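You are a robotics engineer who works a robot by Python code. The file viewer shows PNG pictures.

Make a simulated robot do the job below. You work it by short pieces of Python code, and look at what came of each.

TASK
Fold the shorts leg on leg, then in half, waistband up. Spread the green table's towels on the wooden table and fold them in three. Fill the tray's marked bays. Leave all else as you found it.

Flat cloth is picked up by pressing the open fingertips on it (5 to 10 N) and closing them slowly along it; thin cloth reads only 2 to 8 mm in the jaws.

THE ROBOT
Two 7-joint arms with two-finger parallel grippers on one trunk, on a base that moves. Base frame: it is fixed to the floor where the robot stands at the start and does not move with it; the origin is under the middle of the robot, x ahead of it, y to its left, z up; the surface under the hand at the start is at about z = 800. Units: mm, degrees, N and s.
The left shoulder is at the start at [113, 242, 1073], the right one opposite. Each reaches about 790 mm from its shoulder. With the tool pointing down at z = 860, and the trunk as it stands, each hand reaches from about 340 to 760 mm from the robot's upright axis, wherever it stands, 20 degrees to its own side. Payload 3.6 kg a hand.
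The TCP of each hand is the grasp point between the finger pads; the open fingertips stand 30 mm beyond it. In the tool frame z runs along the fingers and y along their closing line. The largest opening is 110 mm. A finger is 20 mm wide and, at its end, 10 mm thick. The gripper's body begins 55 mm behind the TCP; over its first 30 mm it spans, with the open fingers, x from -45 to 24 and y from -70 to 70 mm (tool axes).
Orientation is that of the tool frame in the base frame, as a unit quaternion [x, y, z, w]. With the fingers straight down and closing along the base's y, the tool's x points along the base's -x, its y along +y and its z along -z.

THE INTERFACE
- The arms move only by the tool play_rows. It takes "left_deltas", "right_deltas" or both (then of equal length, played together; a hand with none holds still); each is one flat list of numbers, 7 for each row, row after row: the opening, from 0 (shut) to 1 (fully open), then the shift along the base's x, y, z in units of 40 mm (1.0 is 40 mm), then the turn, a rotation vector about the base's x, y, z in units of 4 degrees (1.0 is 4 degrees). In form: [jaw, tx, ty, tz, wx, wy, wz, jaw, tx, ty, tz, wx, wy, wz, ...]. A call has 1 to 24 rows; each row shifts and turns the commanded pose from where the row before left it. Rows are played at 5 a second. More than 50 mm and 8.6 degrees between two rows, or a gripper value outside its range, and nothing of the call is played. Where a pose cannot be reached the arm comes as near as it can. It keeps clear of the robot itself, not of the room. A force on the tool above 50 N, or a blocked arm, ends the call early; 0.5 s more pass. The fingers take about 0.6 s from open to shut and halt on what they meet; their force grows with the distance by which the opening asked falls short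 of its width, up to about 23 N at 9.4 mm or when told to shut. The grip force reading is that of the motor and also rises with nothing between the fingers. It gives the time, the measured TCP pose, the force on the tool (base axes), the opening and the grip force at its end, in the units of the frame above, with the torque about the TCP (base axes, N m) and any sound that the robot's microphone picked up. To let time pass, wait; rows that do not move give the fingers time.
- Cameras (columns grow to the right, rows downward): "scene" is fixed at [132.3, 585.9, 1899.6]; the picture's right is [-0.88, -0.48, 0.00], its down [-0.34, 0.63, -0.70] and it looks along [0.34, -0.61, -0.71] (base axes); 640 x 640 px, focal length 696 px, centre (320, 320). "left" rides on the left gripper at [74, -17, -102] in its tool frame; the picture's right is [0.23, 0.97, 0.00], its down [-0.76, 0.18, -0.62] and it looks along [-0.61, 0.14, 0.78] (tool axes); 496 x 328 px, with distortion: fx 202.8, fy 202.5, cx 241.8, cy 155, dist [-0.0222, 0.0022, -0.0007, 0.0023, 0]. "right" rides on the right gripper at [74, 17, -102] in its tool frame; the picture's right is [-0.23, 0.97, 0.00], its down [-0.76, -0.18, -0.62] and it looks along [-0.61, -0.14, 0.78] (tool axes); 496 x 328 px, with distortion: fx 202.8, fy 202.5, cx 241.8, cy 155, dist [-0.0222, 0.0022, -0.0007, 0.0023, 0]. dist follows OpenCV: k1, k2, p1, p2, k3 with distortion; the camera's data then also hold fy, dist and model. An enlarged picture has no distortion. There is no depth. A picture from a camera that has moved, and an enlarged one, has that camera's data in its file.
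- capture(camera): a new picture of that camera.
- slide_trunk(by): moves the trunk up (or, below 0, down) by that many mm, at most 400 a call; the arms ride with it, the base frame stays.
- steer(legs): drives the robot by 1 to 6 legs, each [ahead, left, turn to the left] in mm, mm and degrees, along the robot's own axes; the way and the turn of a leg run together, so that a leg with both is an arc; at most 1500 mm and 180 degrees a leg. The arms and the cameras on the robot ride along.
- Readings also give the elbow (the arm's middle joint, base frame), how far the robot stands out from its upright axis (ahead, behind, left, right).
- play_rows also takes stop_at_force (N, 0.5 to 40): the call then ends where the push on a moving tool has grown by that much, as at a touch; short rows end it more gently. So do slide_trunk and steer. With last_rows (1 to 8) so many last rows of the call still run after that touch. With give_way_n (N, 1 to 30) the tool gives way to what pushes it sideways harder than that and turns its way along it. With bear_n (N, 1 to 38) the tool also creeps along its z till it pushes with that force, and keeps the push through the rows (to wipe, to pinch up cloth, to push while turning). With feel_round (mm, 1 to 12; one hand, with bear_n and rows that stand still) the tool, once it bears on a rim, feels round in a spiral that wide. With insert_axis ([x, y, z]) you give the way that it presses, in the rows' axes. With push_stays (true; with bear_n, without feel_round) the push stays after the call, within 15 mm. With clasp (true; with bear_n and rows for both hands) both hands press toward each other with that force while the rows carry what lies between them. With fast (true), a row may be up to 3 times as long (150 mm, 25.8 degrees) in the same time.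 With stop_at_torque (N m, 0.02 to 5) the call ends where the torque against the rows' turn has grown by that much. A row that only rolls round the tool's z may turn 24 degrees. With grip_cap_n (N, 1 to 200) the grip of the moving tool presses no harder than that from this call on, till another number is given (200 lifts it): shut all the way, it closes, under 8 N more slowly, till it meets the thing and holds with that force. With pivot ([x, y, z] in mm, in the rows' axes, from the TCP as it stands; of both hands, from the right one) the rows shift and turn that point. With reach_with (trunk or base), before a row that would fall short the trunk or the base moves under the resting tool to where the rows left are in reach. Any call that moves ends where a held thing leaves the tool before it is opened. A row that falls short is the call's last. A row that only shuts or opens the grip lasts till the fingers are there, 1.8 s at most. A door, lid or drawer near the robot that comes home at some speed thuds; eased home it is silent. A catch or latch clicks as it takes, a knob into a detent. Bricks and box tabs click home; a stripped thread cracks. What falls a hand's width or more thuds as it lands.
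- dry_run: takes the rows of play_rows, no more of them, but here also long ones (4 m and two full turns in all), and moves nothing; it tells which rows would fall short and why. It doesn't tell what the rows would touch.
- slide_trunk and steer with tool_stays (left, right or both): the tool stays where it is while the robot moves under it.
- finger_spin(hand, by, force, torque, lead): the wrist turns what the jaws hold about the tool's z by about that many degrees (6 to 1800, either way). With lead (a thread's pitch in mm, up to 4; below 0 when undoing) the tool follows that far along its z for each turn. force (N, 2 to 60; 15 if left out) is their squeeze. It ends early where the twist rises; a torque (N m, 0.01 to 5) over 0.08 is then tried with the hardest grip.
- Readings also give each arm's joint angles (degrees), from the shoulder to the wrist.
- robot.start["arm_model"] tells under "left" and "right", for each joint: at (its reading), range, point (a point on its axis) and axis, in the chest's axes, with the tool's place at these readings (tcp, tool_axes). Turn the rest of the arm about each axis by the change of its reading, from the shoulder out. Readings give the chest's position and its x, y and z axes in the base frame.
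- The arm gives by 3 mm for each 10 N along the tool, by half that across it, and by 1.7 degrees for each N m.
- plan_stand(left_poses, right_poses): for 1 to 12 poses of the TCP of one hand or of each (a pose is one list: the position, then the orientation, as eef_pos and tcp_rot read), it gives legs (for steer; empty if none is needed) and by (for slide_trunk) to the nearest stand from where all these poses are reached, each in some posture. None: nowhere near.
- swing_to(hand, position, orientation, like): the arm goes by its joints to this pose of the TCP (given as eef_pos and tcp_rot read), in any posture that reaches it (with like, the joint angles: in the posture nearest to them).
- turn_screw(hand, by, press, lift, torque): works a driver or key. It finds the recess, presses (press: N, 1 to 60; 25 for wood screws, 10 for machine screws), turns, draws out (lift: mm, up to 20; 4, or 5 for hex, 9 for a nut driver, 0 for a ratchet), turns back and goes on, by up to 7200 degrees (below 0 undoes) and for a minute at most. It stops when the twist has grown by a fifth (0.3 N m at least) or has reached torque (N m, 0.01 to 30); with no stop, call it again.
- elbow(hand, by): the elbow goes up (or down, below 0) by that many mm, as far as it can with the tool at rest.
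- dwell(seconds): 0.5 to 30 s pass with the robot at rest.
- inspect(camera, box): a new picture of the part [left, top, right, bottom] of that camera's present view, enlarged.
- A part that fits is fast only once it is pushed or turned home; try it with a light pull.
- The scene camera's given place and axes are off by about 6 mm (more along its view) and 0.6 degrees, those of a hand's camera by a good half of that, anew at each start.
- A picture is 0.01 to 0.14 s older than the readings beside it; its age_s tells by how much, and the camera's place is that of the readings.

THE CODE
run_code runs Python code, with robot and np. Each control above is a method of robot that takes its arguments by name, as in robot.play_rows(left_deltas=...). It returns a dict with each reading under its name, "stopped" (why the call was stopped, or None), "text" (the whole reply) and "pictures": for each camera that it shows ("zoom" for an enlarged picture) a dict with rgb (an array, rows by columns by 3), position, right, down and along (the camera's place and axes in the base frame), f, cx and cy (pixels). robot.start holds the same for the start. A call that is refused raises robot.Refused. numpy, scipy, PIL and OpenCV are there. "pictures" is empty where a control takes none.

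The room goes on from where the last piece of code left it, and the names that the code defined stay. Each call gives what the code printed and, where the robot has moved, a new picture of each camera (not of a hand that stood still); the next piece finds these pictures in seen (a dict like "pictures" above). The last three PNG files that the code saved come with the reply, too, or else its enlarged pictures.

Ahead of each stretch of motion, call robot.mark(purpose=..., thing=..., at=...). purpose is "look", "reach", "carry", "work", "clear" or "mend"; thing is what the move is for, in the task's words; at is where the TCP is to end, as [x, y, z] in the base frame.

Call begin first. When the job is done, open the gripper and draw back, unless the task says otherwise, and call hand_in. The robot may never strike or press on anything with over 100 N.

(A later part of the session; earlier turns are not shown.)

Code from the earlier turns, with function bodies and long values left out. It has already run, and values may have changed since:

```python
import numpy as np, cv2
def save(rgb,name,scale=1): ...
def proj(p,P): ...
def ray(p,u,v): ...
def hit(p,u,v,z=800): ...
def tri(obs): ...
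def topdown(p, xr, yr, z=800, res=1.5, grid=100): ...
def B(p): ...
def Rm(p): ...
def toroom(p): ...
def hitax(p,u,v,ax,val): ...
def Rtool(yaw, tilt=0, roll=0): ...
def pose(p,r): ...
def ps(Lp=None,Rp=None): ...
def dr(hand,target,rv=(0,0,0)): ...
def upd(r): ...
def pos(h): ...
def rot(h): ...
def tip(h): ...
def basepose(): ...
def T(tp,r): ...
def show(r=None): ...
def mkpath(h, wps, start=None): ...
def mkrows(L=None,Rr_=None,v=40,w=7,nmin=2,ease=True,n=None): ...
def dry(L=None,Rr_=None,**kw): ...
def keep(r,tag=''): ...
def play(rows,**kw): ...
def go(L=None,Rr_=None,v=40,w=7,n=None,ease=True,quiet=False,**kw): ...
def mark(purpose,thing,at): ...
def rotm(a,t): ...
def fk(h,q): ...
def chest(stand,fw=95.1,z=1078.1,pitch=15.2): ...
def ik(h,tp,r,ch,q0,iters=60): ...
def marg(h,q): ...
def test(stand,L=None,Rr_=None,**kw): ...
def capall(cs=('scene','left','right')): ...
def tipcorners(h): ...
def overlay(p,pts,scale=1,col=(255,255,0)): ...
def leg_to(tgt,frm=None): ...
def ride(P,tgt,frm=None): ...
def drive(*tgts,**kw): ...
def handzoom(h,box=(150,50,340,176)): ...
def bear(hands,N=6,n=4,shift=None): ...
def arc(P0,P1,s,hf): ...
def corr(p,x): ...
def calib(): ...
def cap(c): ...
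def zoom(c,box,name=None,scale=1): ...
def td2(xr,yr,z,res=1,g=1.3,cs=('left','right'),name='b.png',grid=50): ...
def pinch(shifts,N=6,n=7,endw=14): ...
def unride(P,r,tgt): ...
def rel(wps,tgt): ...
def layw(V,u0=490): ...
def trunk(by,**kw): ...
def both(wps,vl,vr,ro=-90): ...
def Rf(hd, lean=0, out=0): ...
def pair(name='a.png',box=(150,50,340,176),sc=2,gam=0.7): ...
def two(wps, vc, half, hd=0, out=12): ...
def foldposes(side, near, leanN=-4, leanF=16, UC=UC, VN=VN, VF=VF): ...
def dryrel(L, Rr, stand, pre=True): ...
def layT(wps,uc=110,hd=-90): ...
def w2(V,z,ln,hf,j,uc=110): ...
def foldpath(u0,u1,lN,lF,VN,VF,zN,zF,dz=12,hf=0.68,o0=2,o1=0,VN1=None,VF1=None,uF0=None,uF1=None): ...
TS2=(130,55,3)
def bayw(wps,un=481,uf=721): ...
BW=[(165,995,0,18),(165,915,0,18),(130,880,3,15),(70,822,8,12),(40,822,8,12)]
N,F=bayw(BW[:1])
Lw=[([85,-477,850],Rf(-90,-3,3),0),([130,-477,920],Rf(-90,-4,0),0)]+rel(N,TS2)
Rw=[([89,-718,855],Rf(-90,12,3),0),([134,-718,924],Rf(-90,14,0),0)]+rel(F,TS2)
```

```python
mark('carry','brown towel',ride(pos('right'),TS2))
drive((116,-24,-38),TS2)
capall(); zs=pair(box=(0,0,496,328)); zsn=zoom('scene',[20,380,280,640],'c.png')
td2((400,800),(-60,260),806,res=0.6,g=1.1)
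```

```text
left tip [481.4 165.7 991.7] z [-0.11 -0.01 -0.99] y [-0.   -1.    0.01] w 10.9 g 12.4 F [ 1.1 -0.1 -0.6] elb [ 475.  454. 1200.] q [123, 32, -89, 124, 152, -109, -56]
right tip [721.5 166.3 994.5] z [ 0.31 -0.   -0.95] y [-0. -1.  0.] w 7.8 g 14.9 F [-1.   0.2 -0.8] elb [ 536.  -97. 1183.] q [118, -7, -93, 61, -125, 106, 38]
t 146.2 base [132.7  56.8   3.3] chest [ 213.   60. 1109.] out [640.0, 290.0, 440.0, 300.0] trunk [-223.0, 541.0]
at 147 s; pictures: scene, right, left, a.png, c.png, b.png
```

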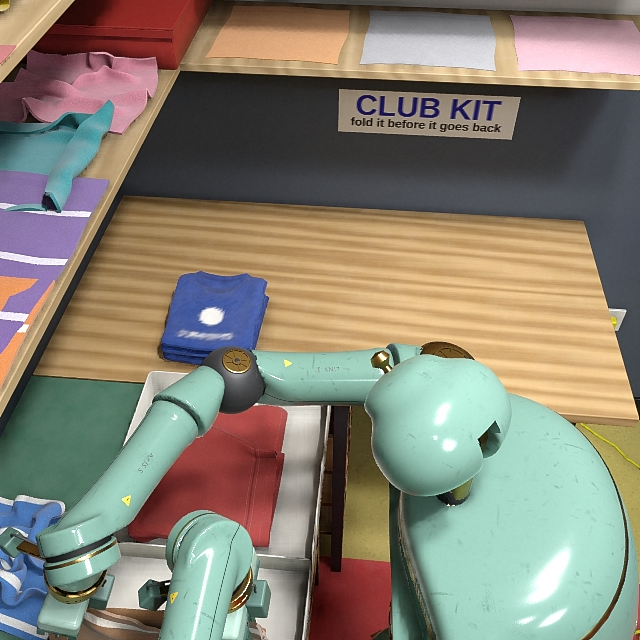

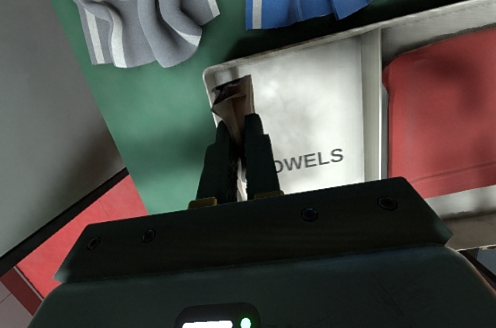

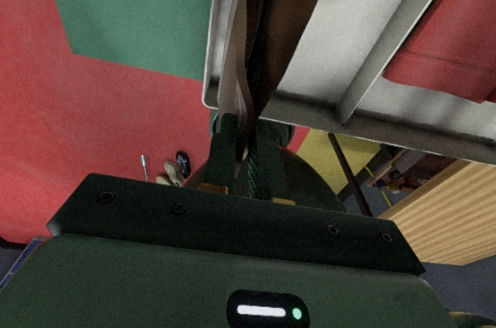

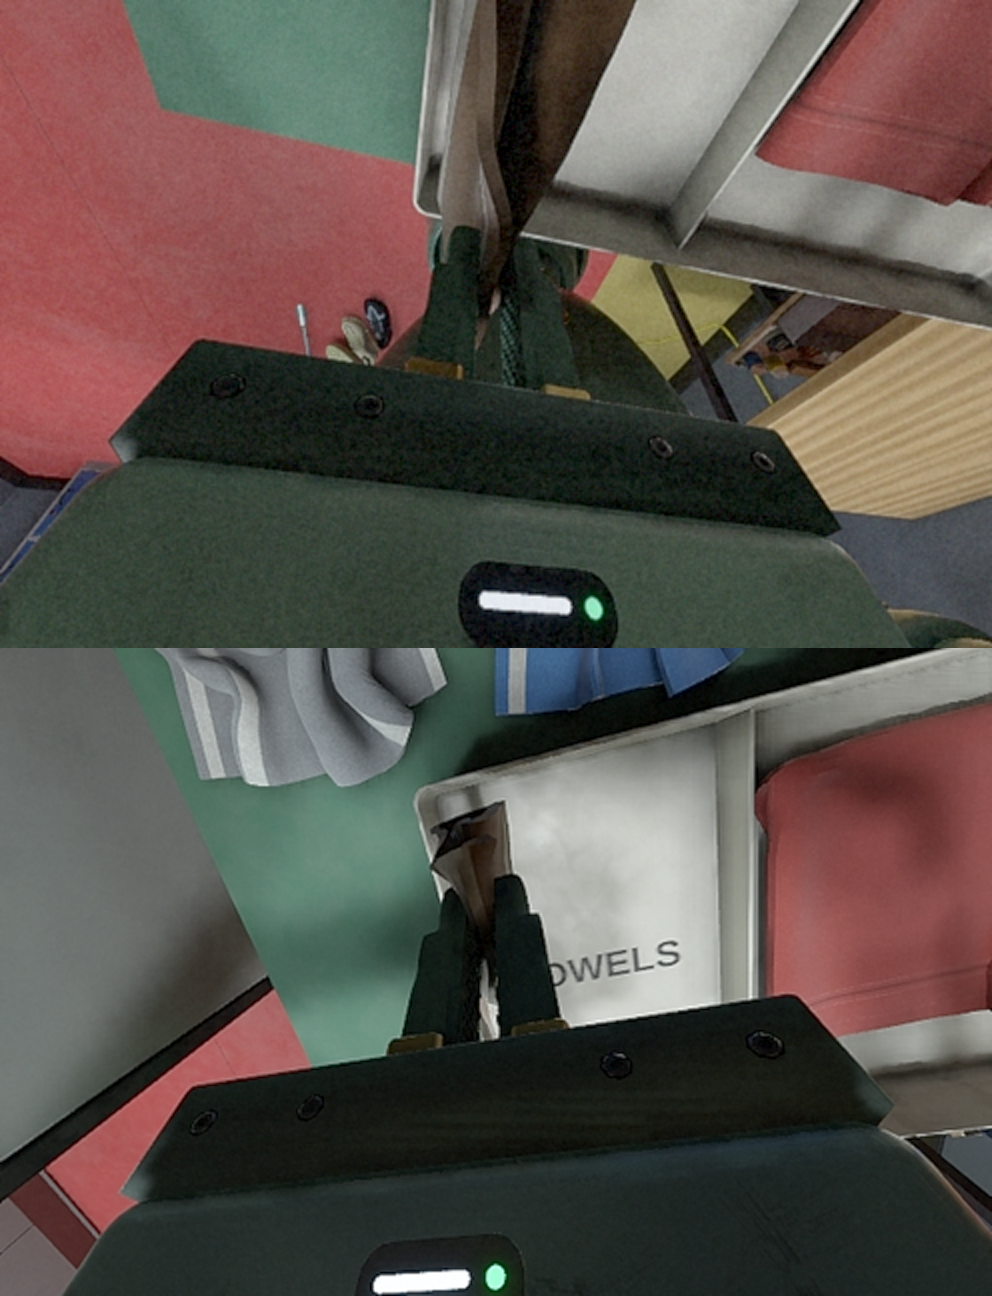

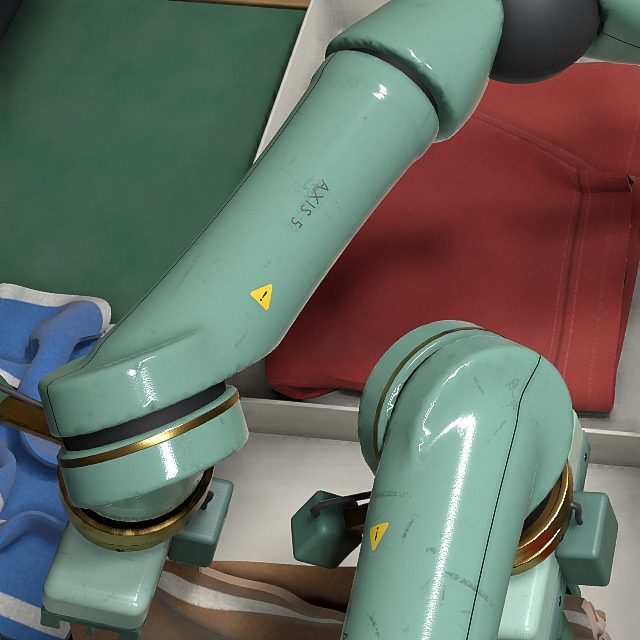

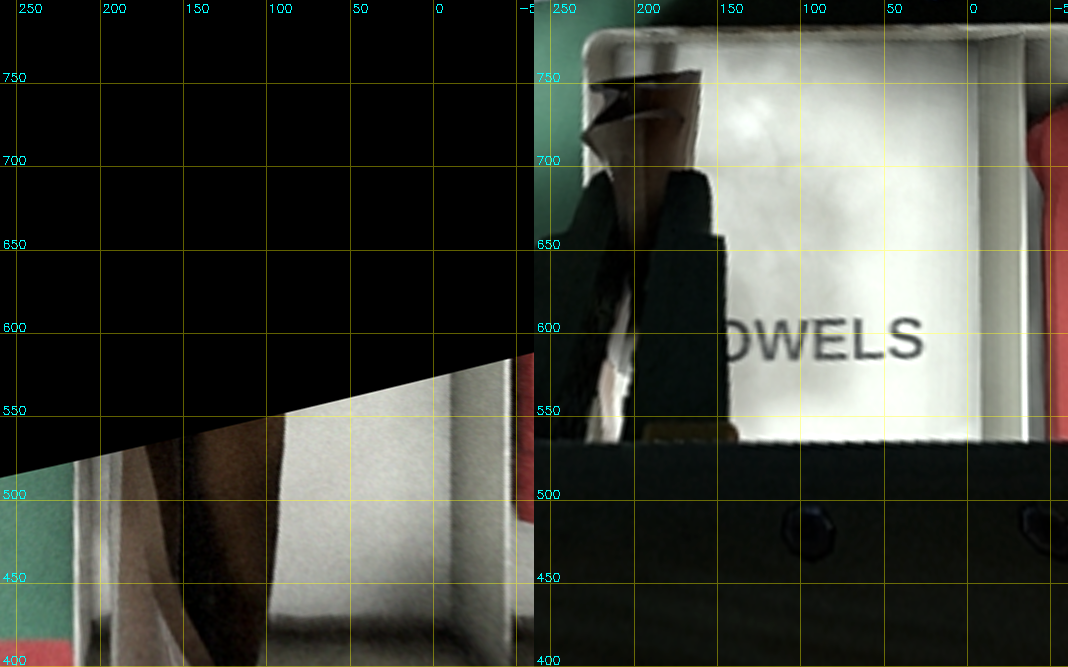

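```python
BW=[(168,915,0,18),(160,897,1,17),(128,880,5,15),(92,848,10,12),(68,823,14,12)]
N,F=bayw(BW,481,721)
if dry(N+[([481,40,823],None,30)],F+[([721,40,827],None,30)],v=20):
    mark('carry','brown towel',T(*F[-1][:2])); go(N,F,v=20)
    capall(); zs=pair(box=(100,0,400,196)); zsn=zoom('scene',[60,440,260,640],'c.png')
```

```text
15 rows: every row is in reach
  * left joints allow a turn about the tool's z of [160.0, -260.0]
  * right joints allow a turn about the tool's z of [150.0, -220.0]
left tip [481.7  67.7 823.3] z [-0.1   0.25 -0.96] y [-0.02 -0.97 -0.24] w 10.9 g 12.3 F [ 1.1 -0.4  0.3] elb [ 532.  292. 1111.] q [106, 0, -105, 106, 131, -106, -46]
right tip [720.9  66.7 826.9] z [ 0.2   0.25 -0.95] y [ 0.05 -0.97 -0.24] w 7.8 g 14.6 F [-1.   0.9 -1. ] elb [ 548. -246. 1060.] q [94, 20, -90, 86, -127, 81, 46]
t 151.5 base [132.7  56.6   3.3] chest [ 213.   59. 1109.] out [650.0, 290.0, 300.0, 380.0] trunk [-223.0, 541.0]
at 152 s; pictures: scene, right, left, a.png, c.png
```

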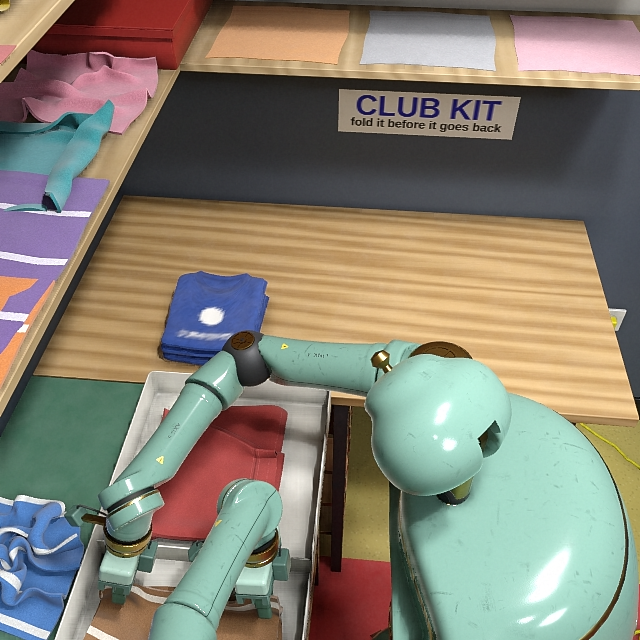

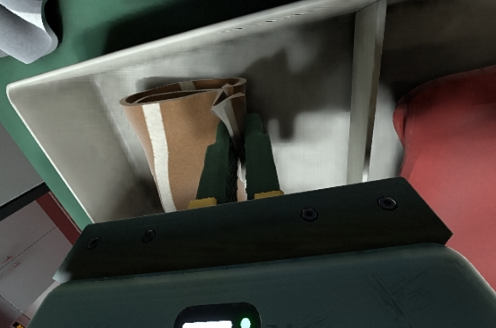

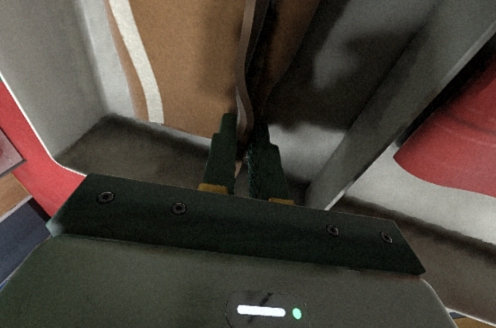

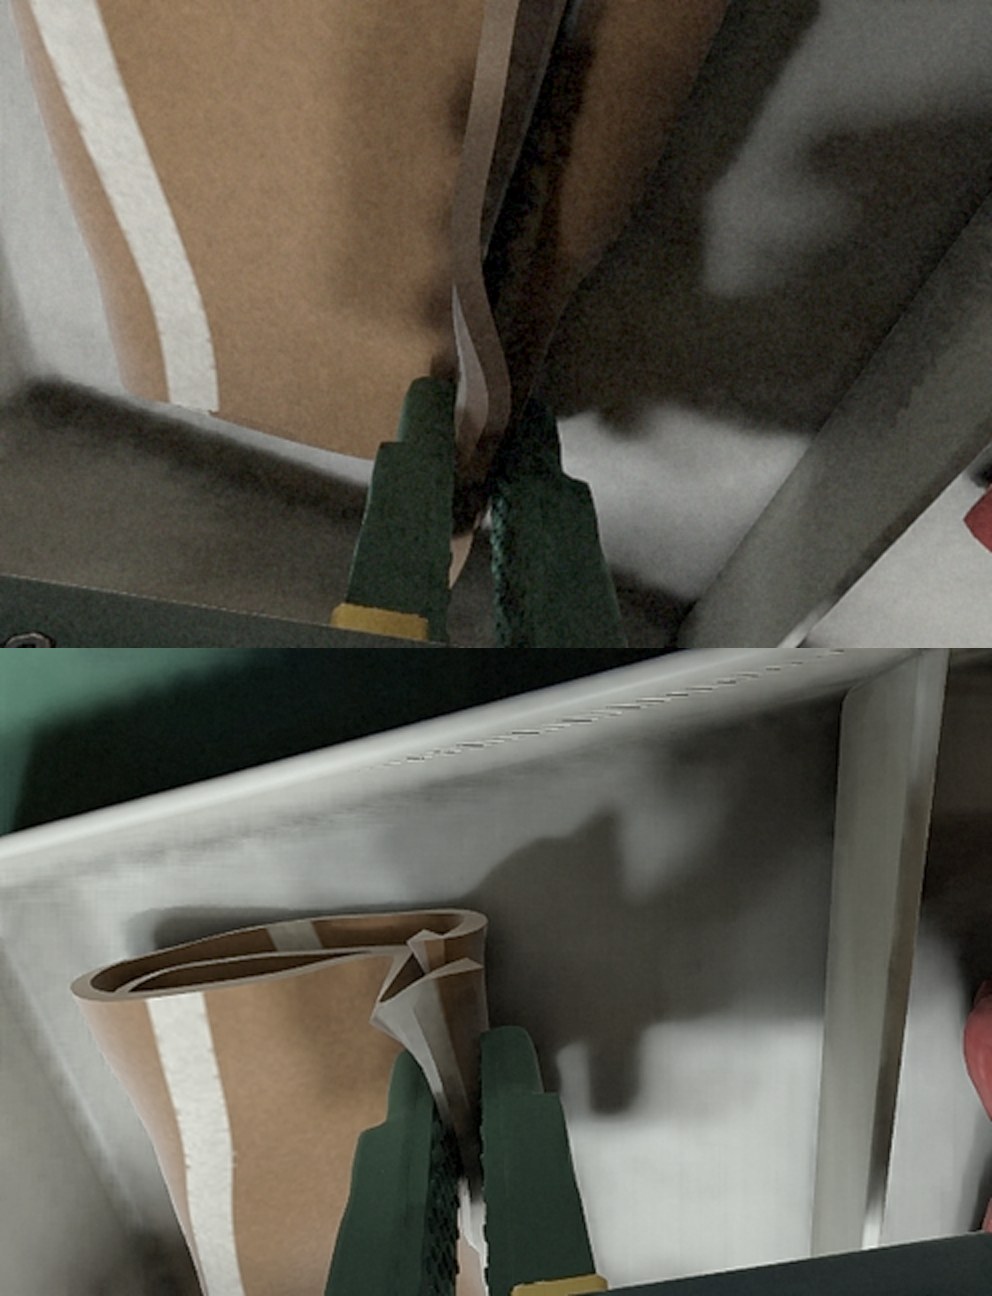

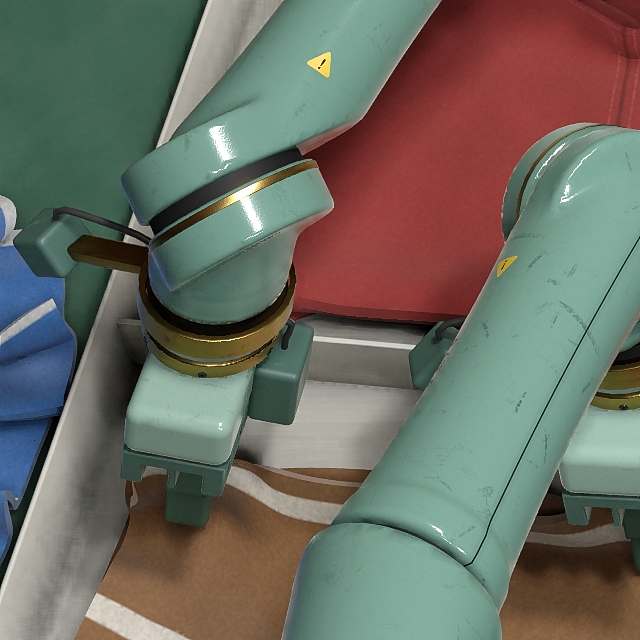

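```python
N=[([481,58,824],Rf(0,-6,12),27),([481,39,824],Rf(0,-6,8),27),([485,38,850],Rf(0,-4,5),30),([510,60,905],Rf(0,2,0),40)]
F=[([721,58,828],Rf(0,12,12),27),([721,39,828],Rf(0,12,8),27),([724,36,854],Rf(0,12,5),30),([760,15,910],Rf(0,14,4),40)]
if dry(N,F,v=16):
    mark('clear','brown towel',T(*F[-1][:2])); go(N,F,v=18)
    capall(); zs=pair(box=(0,0,496,328)); zsn=zoom('scene',[60,440,260,640],'c.png')
```

```text
10 rows: every row is in reach
  * left joints allow a turn about the tool's z of [160.0, -280.0]
  * right joints allow a turn about the tool's z of [150.0, -210.0]
left tip [509.3  59.6 904.9] z [ 0.03 -0.   -1.  ] y [-0.01 -1.    0.  ] w 38.9 g 0.1 F [ 0.4  0.1 -0.2] elb [ 526.  348. 1147.] q [111, 11, -93, 115, 127, -103, -48]
right tip [760.1  15.6 910.7] z [ 0.24  0.07 -0.97] y [ 0.02 -1.   -0.06] w 38.9 g 0.1 F [-0.3  0.4 -0.6] elb [ 551. -243. 1130.] q [108, 20, -94, 80, -124, 94, 35]
t 153.7 base [132.7  56.6   3.3] chest [ 213.   59. 1109.] out [690.0, 290.0, 330.0, 380.0] trunk [-223.0, 541.0]
at 154 s; pictures: scene, right, left, a.png, c.png
```

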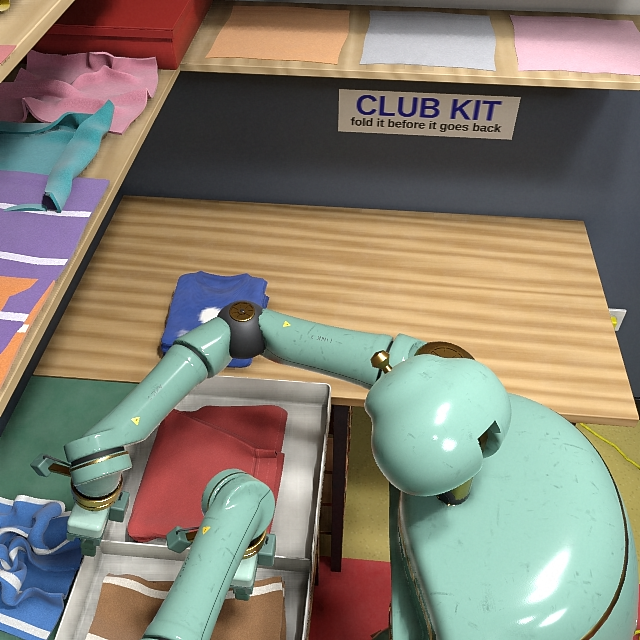

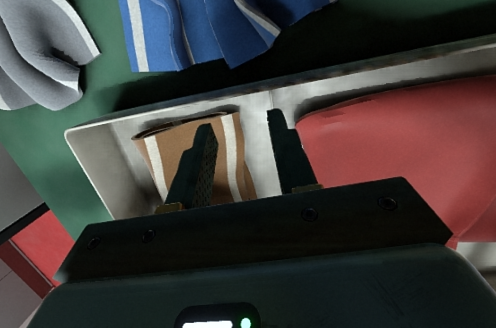

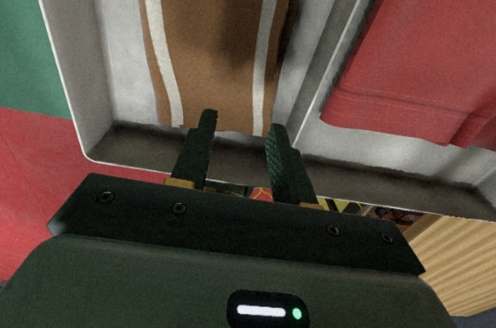

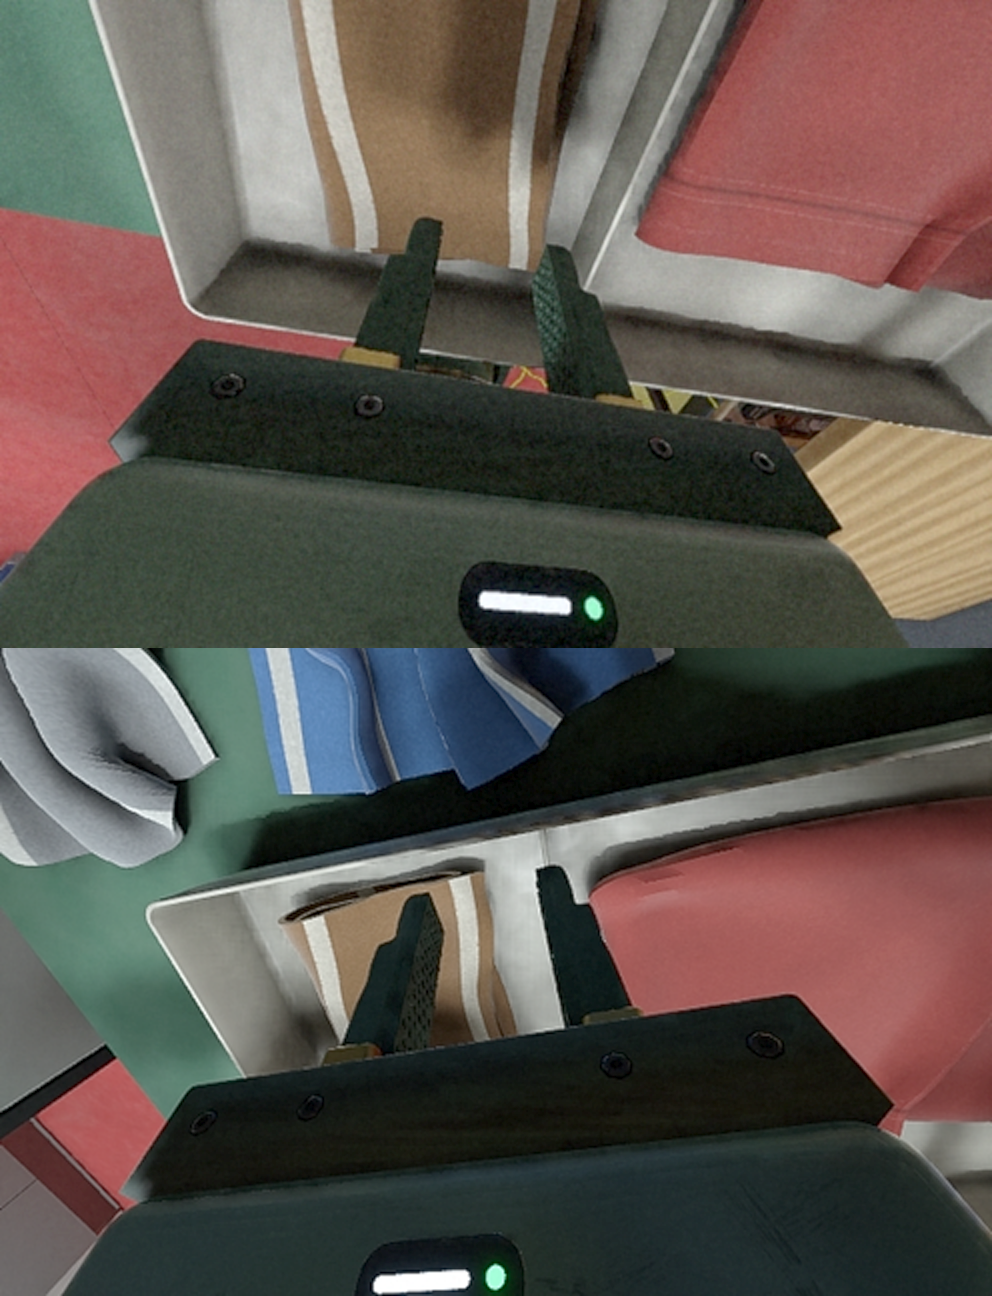

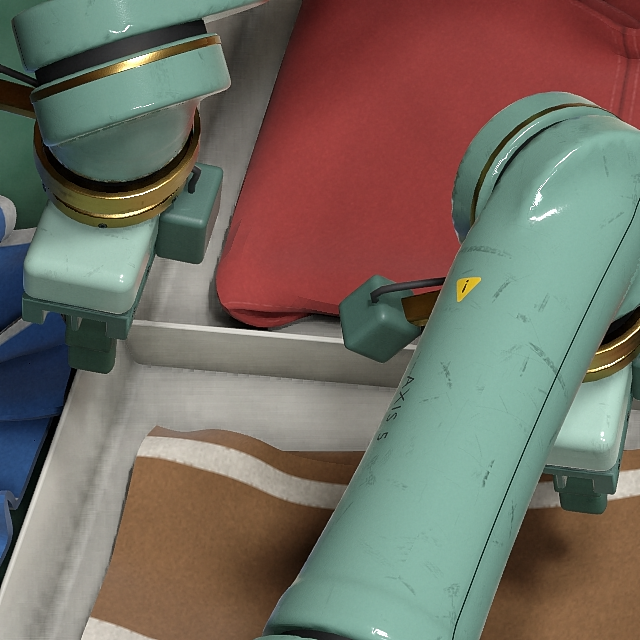

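```python
Lw=[([680,110,915],Rf(0,8,-2),40),([830,122,880],Rf(0,14,-4),40)];Rw=[([820,-40,905],Rf(0,16,4),40),([850,-66,882],Rf(0,20,4),40)]
if dry(Lw+[([830,122,806],)],Rw+[([850,-66,808],)],v=38):
    mark('reach','blue towel',T(*Rw[-1][:2])); go(Lw,Rw,v=38)
    capall(); td2((760,960),(-130,190),807,res=0.45,cs=('left','right'),g=1.3)
    zs=pair(box=(100,0,400,196)); zsn=zoom('scene',[60,440,260,640],'c.png')
```

```text
13 rows: every row is in reach
  * left joints allow a turn about the tool's z of [60.0, -290.0]
  * right joints allow a turn about the tool's z of [170.0, -200.0]
left tip [829.5 123.1 879.6] z [ 0.24 -0.06 -0.97] y [-0.01 -1.    0.06] w 38.9 g 0.2 F [ 0.4 -0.1 -0.4] elb [ 531.  290. 1084.] q [98, 0, -80, 42, 103, -96, -113]
right tip [850.2 -66.6 880.9] z [ 0.34  0.07 -0.94] y [ 0.02 -1.   -0.07] w 38.9 g 0.0 F [-0.4  0.4 -0.6] elb [ 547. -262. 1103.] q [103, 23, -94, 64, -124, 83, 22]
t 156.4 base [132.7  56.6   3.3] chest [ 213.   59. 1109.] out [770.0, 290.0, 300.0, 400.0] trunk [-223.0, 541.0]
at 156 s; pictures: scene, right, left, b.png, a.png, c.png
```

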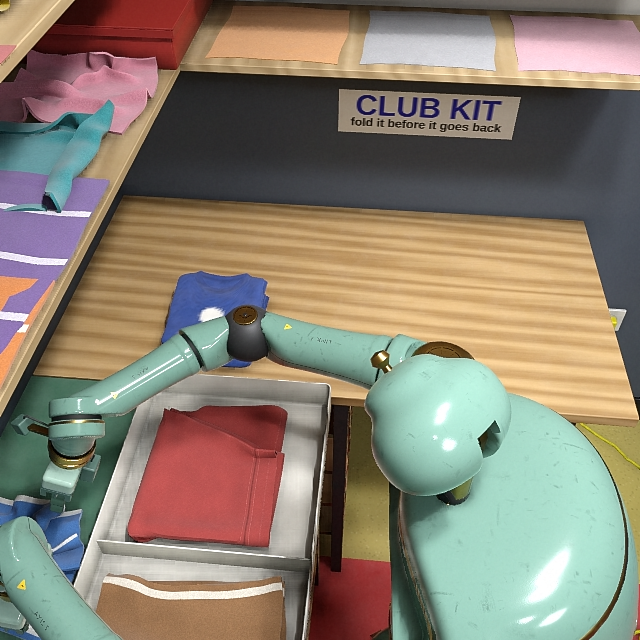

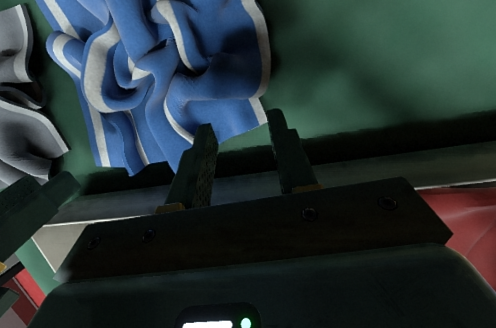

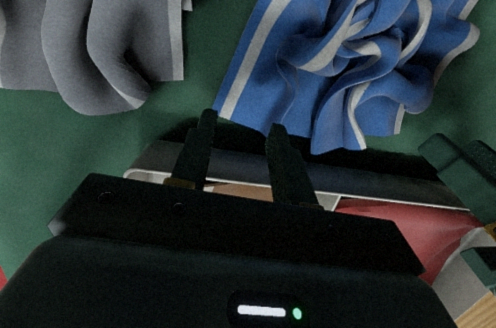

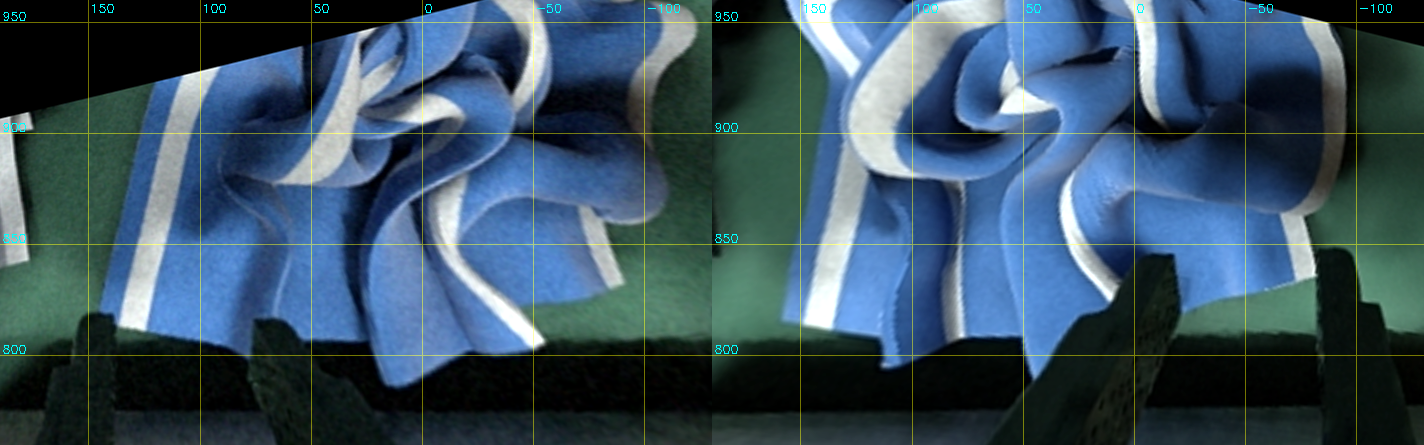

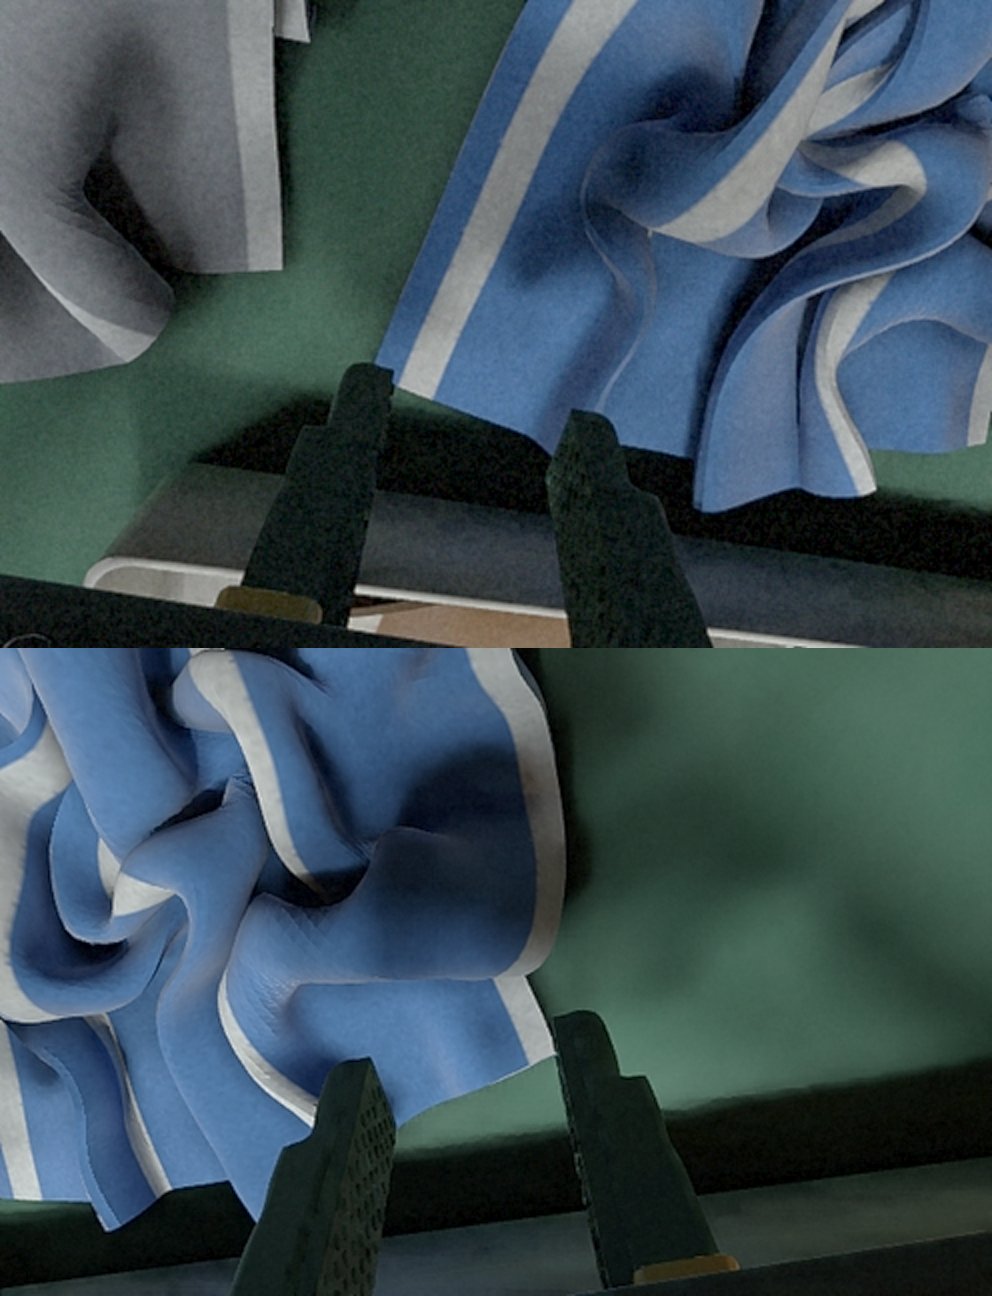

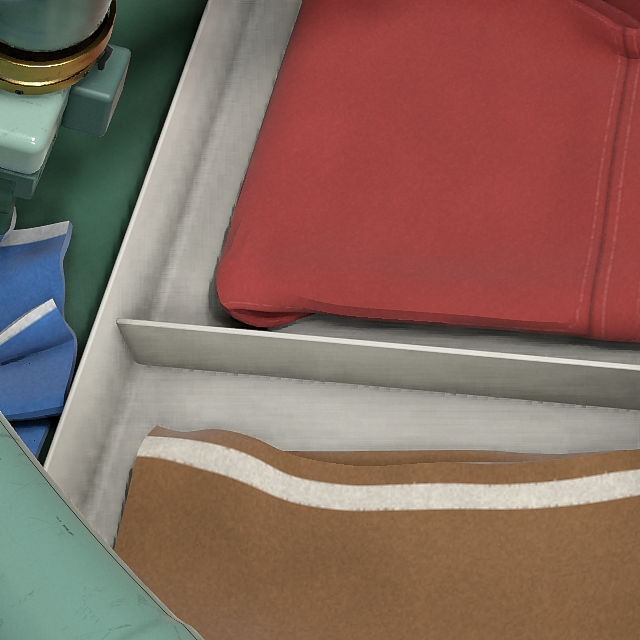

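```python
Lw=[([830,123,840],Rf(-11,13,-3),40),([830,123,810],Rf(-11,13,-3),40)];Rw=[([845,-62,842],Rf(13,15,3),40),([846,-62,812],Rf(13,15,3),40)]
if dry(Lw,Rw,v=25):
    mark('reach','blue towel',T(*Rw[-1][:2])); go(Lw,Rw,v=25,quiet=True)
    r=bear(['left','right'],6,4); show(r)
    zs=pair('b.png',box=(150,50,340,176),gam=0.6)
    mark('work','blue towel',pos('right'))
    r=pinch({'left':[0,0,0],'right':[0,0,0]},N=6,n=5,endw=14); show(r)
    zs=pair(box=(150,50,340,176),gam=0.6)
```

```text
6 rows: every row is in reach
  * left_mean force [-0.31, -0.27, 3.11]
  * right_mean force [-0.58, -0.62, 3.01]
  * left joints allow a turn about the tool's z of [30.0, -310.0]
  * right joints allow a turn about the tool's z of [180.0, -170.0]
left tip [830.4 122.  808.6] z [ 0.22 -0.1  -0.97] y [-0.2  -0.98  0.05] w 38.7 g 0.2 F [ 0.1 -0.6  6.3] elb [ 526.  273. 1048.] q [91, -3, -79, 33, 97, -87, -134]
right tip [846.1 -61.7 811.3] z [ 0.24  0.11 -0.96] y [ 0.24 -0.97 -0.05] w 38.9 g 0.0 F [-0.8 -0.3  5.2] elb [ 551. -238. 1068.] q [96, 19, -94, 53, -118, 78, 4]
t 158.9 base [132.7  56.6   3.3] chest [ 212.   59. 1110.] out [770.0, 290.0, 300.0, 380.0] trunk [-223.0, 541.0]
  * left_mean force [0.17, 0.88, 5.94]
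  * right_mean force [0.19, -1.02, 5.96]
  * left joints allow a turn about the tool's z of [30.0, -310.0]
  * right joints allow a turn about the tool's z of [180.0, -170.0]
left tip [831.3 121.  808.6] z [ 0.22 -0.1  -0.97] y [-0.2  -0.98  0.06] w 3.8 g 13.2 F [ 2.1 -1.2  6.7] elb [ 526.  273. 1047.] q [91, -3, -78, 33, 97, -87, -134]
right tip [847.  -61.4 811.6] z [ 0.25  0.11 -0.96] y [ 0.24 -0.97 -0.04] w 6.6 g 14.2 F [ 1.1 -0.8  5.8] elb [ 551. -238. 1068.] q [96, 19, -94, 54, -118, 78, 4]
t 162.0 base [132.7  56.6   3.3] chest [ 212.   59. 1109.] out [770.0, 290.0, 300.0, 380.0] trunk [-223.0, 541.0]
at 162 s; pictures: scene, right, left, b.png, a.png
```

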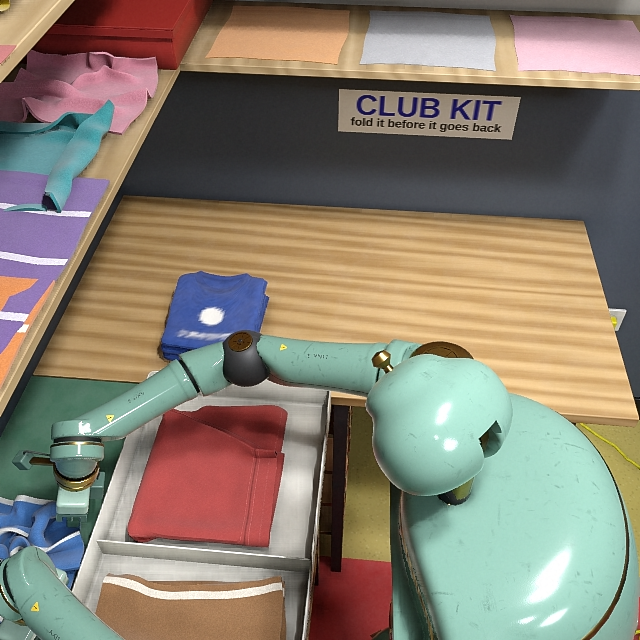

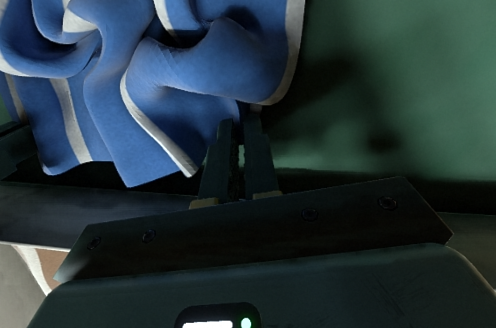

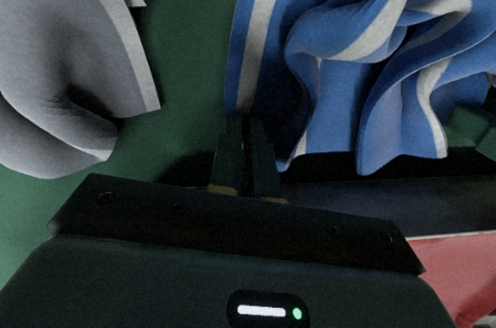

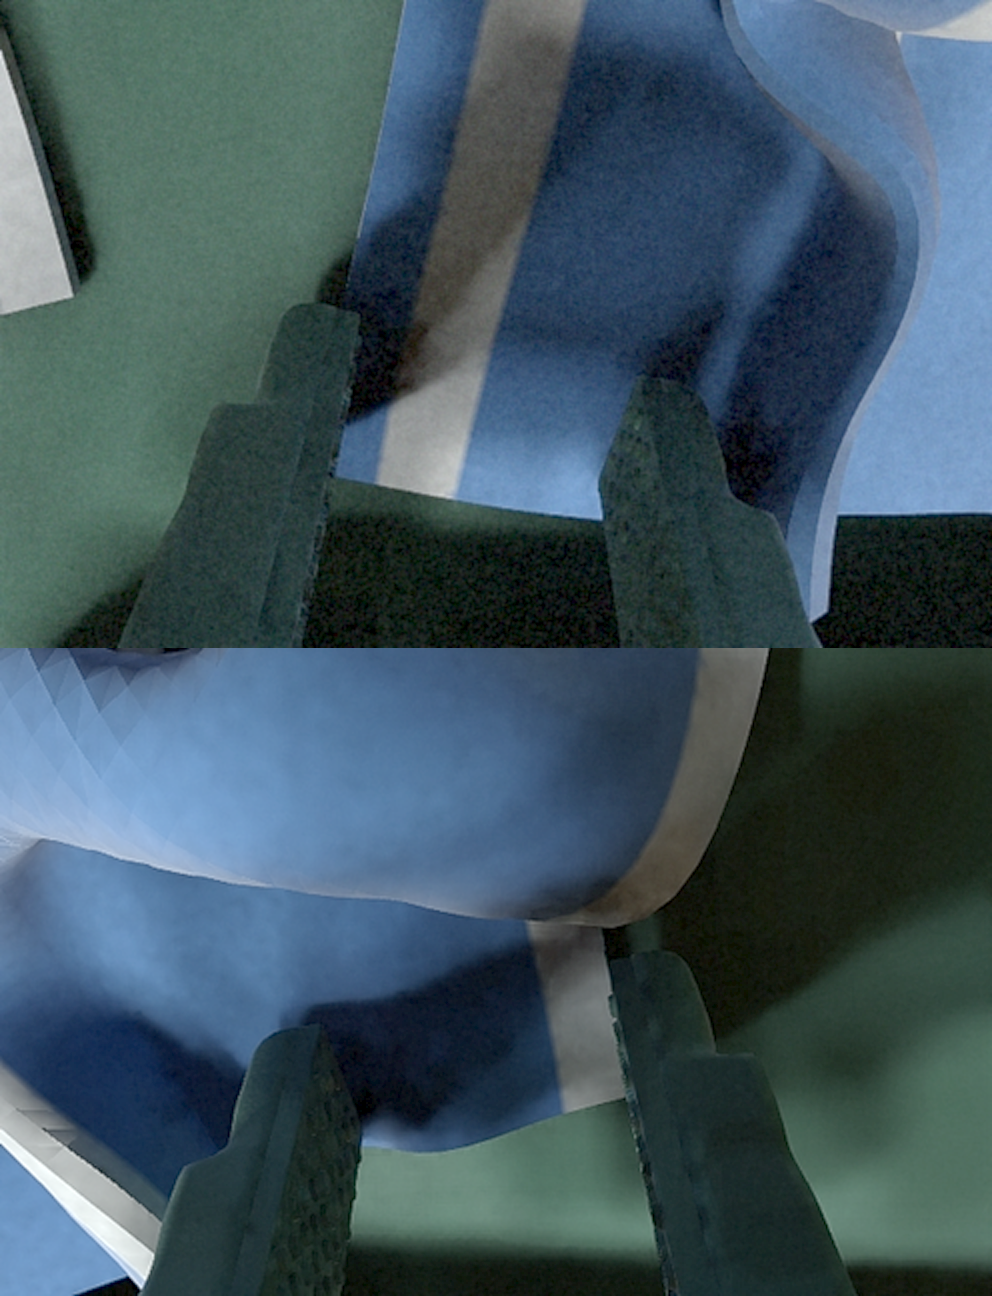

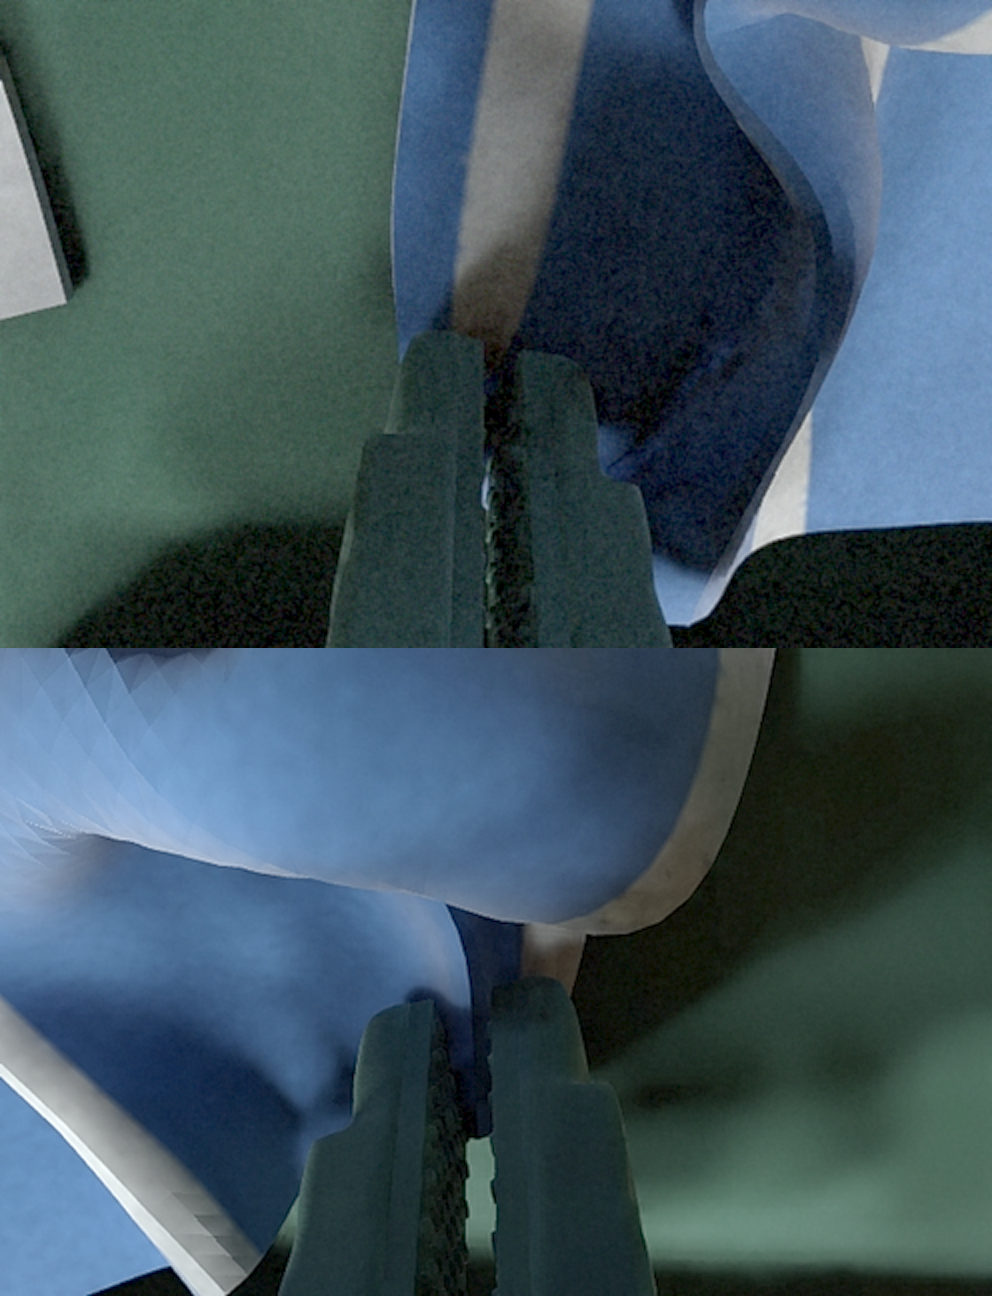

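```python
Lw=[([830,118,865],Rf(-8,15,-3),0),([822,120,930],Rf(-2,21,-6),0),([802,128,990],Rf(0,30,-10),0)]
Rw=[([843,-68,868],Rf(9,16,3),0),([826,-125,932],Rf(2,21,6),0),([802,-192,990],Rf(0,30,10),0)]
if dry(Lw,Rw,v=26):
    mark('carry','blue towel',T(*Rw[-1][:2])); go(Lw,Rw,v=26,grip_cap_n=18)
capall(); zs=pair(box=(0,0,496,328)); pair('b.png')
```

```text
12 rows: every row is in reach
  * left joints allow a turn about the tool's z of [70.0, -270.0]
  * right joints allow a turn about the tool's z of [180.0, -190.0]
left tip [802.3 129.  986.5] z [ 0.49 -0.17 -0.86] y [-0.09 -0.99  0.15] w 3.4 g 23.2 F [ 0.2 -0.5 -0.4] elb [ 520.  389. 1109.] q [103, 18, -76, 80, 96, -94, -97]
right tip [ 802.  -191.5  986.5] z [ 0.48  0.18 -0.86] y [ 0.09 -0.98 -0.15] w 4.2 g 23.4 F [-0.2  1.4 -2.2] elb [ 466. -402. 1133.] q [111, 53, -88, 92, -121, 82, 18]
t 164.8 base [132.7  56.6   3.3] chest [ 213.   59. 1108.] out [700.0, 290.0, 380.0, 540.0] trunk [-223.0, 541.0]
at 166 s; pictures: scene, right, left, a.png, b.png
```

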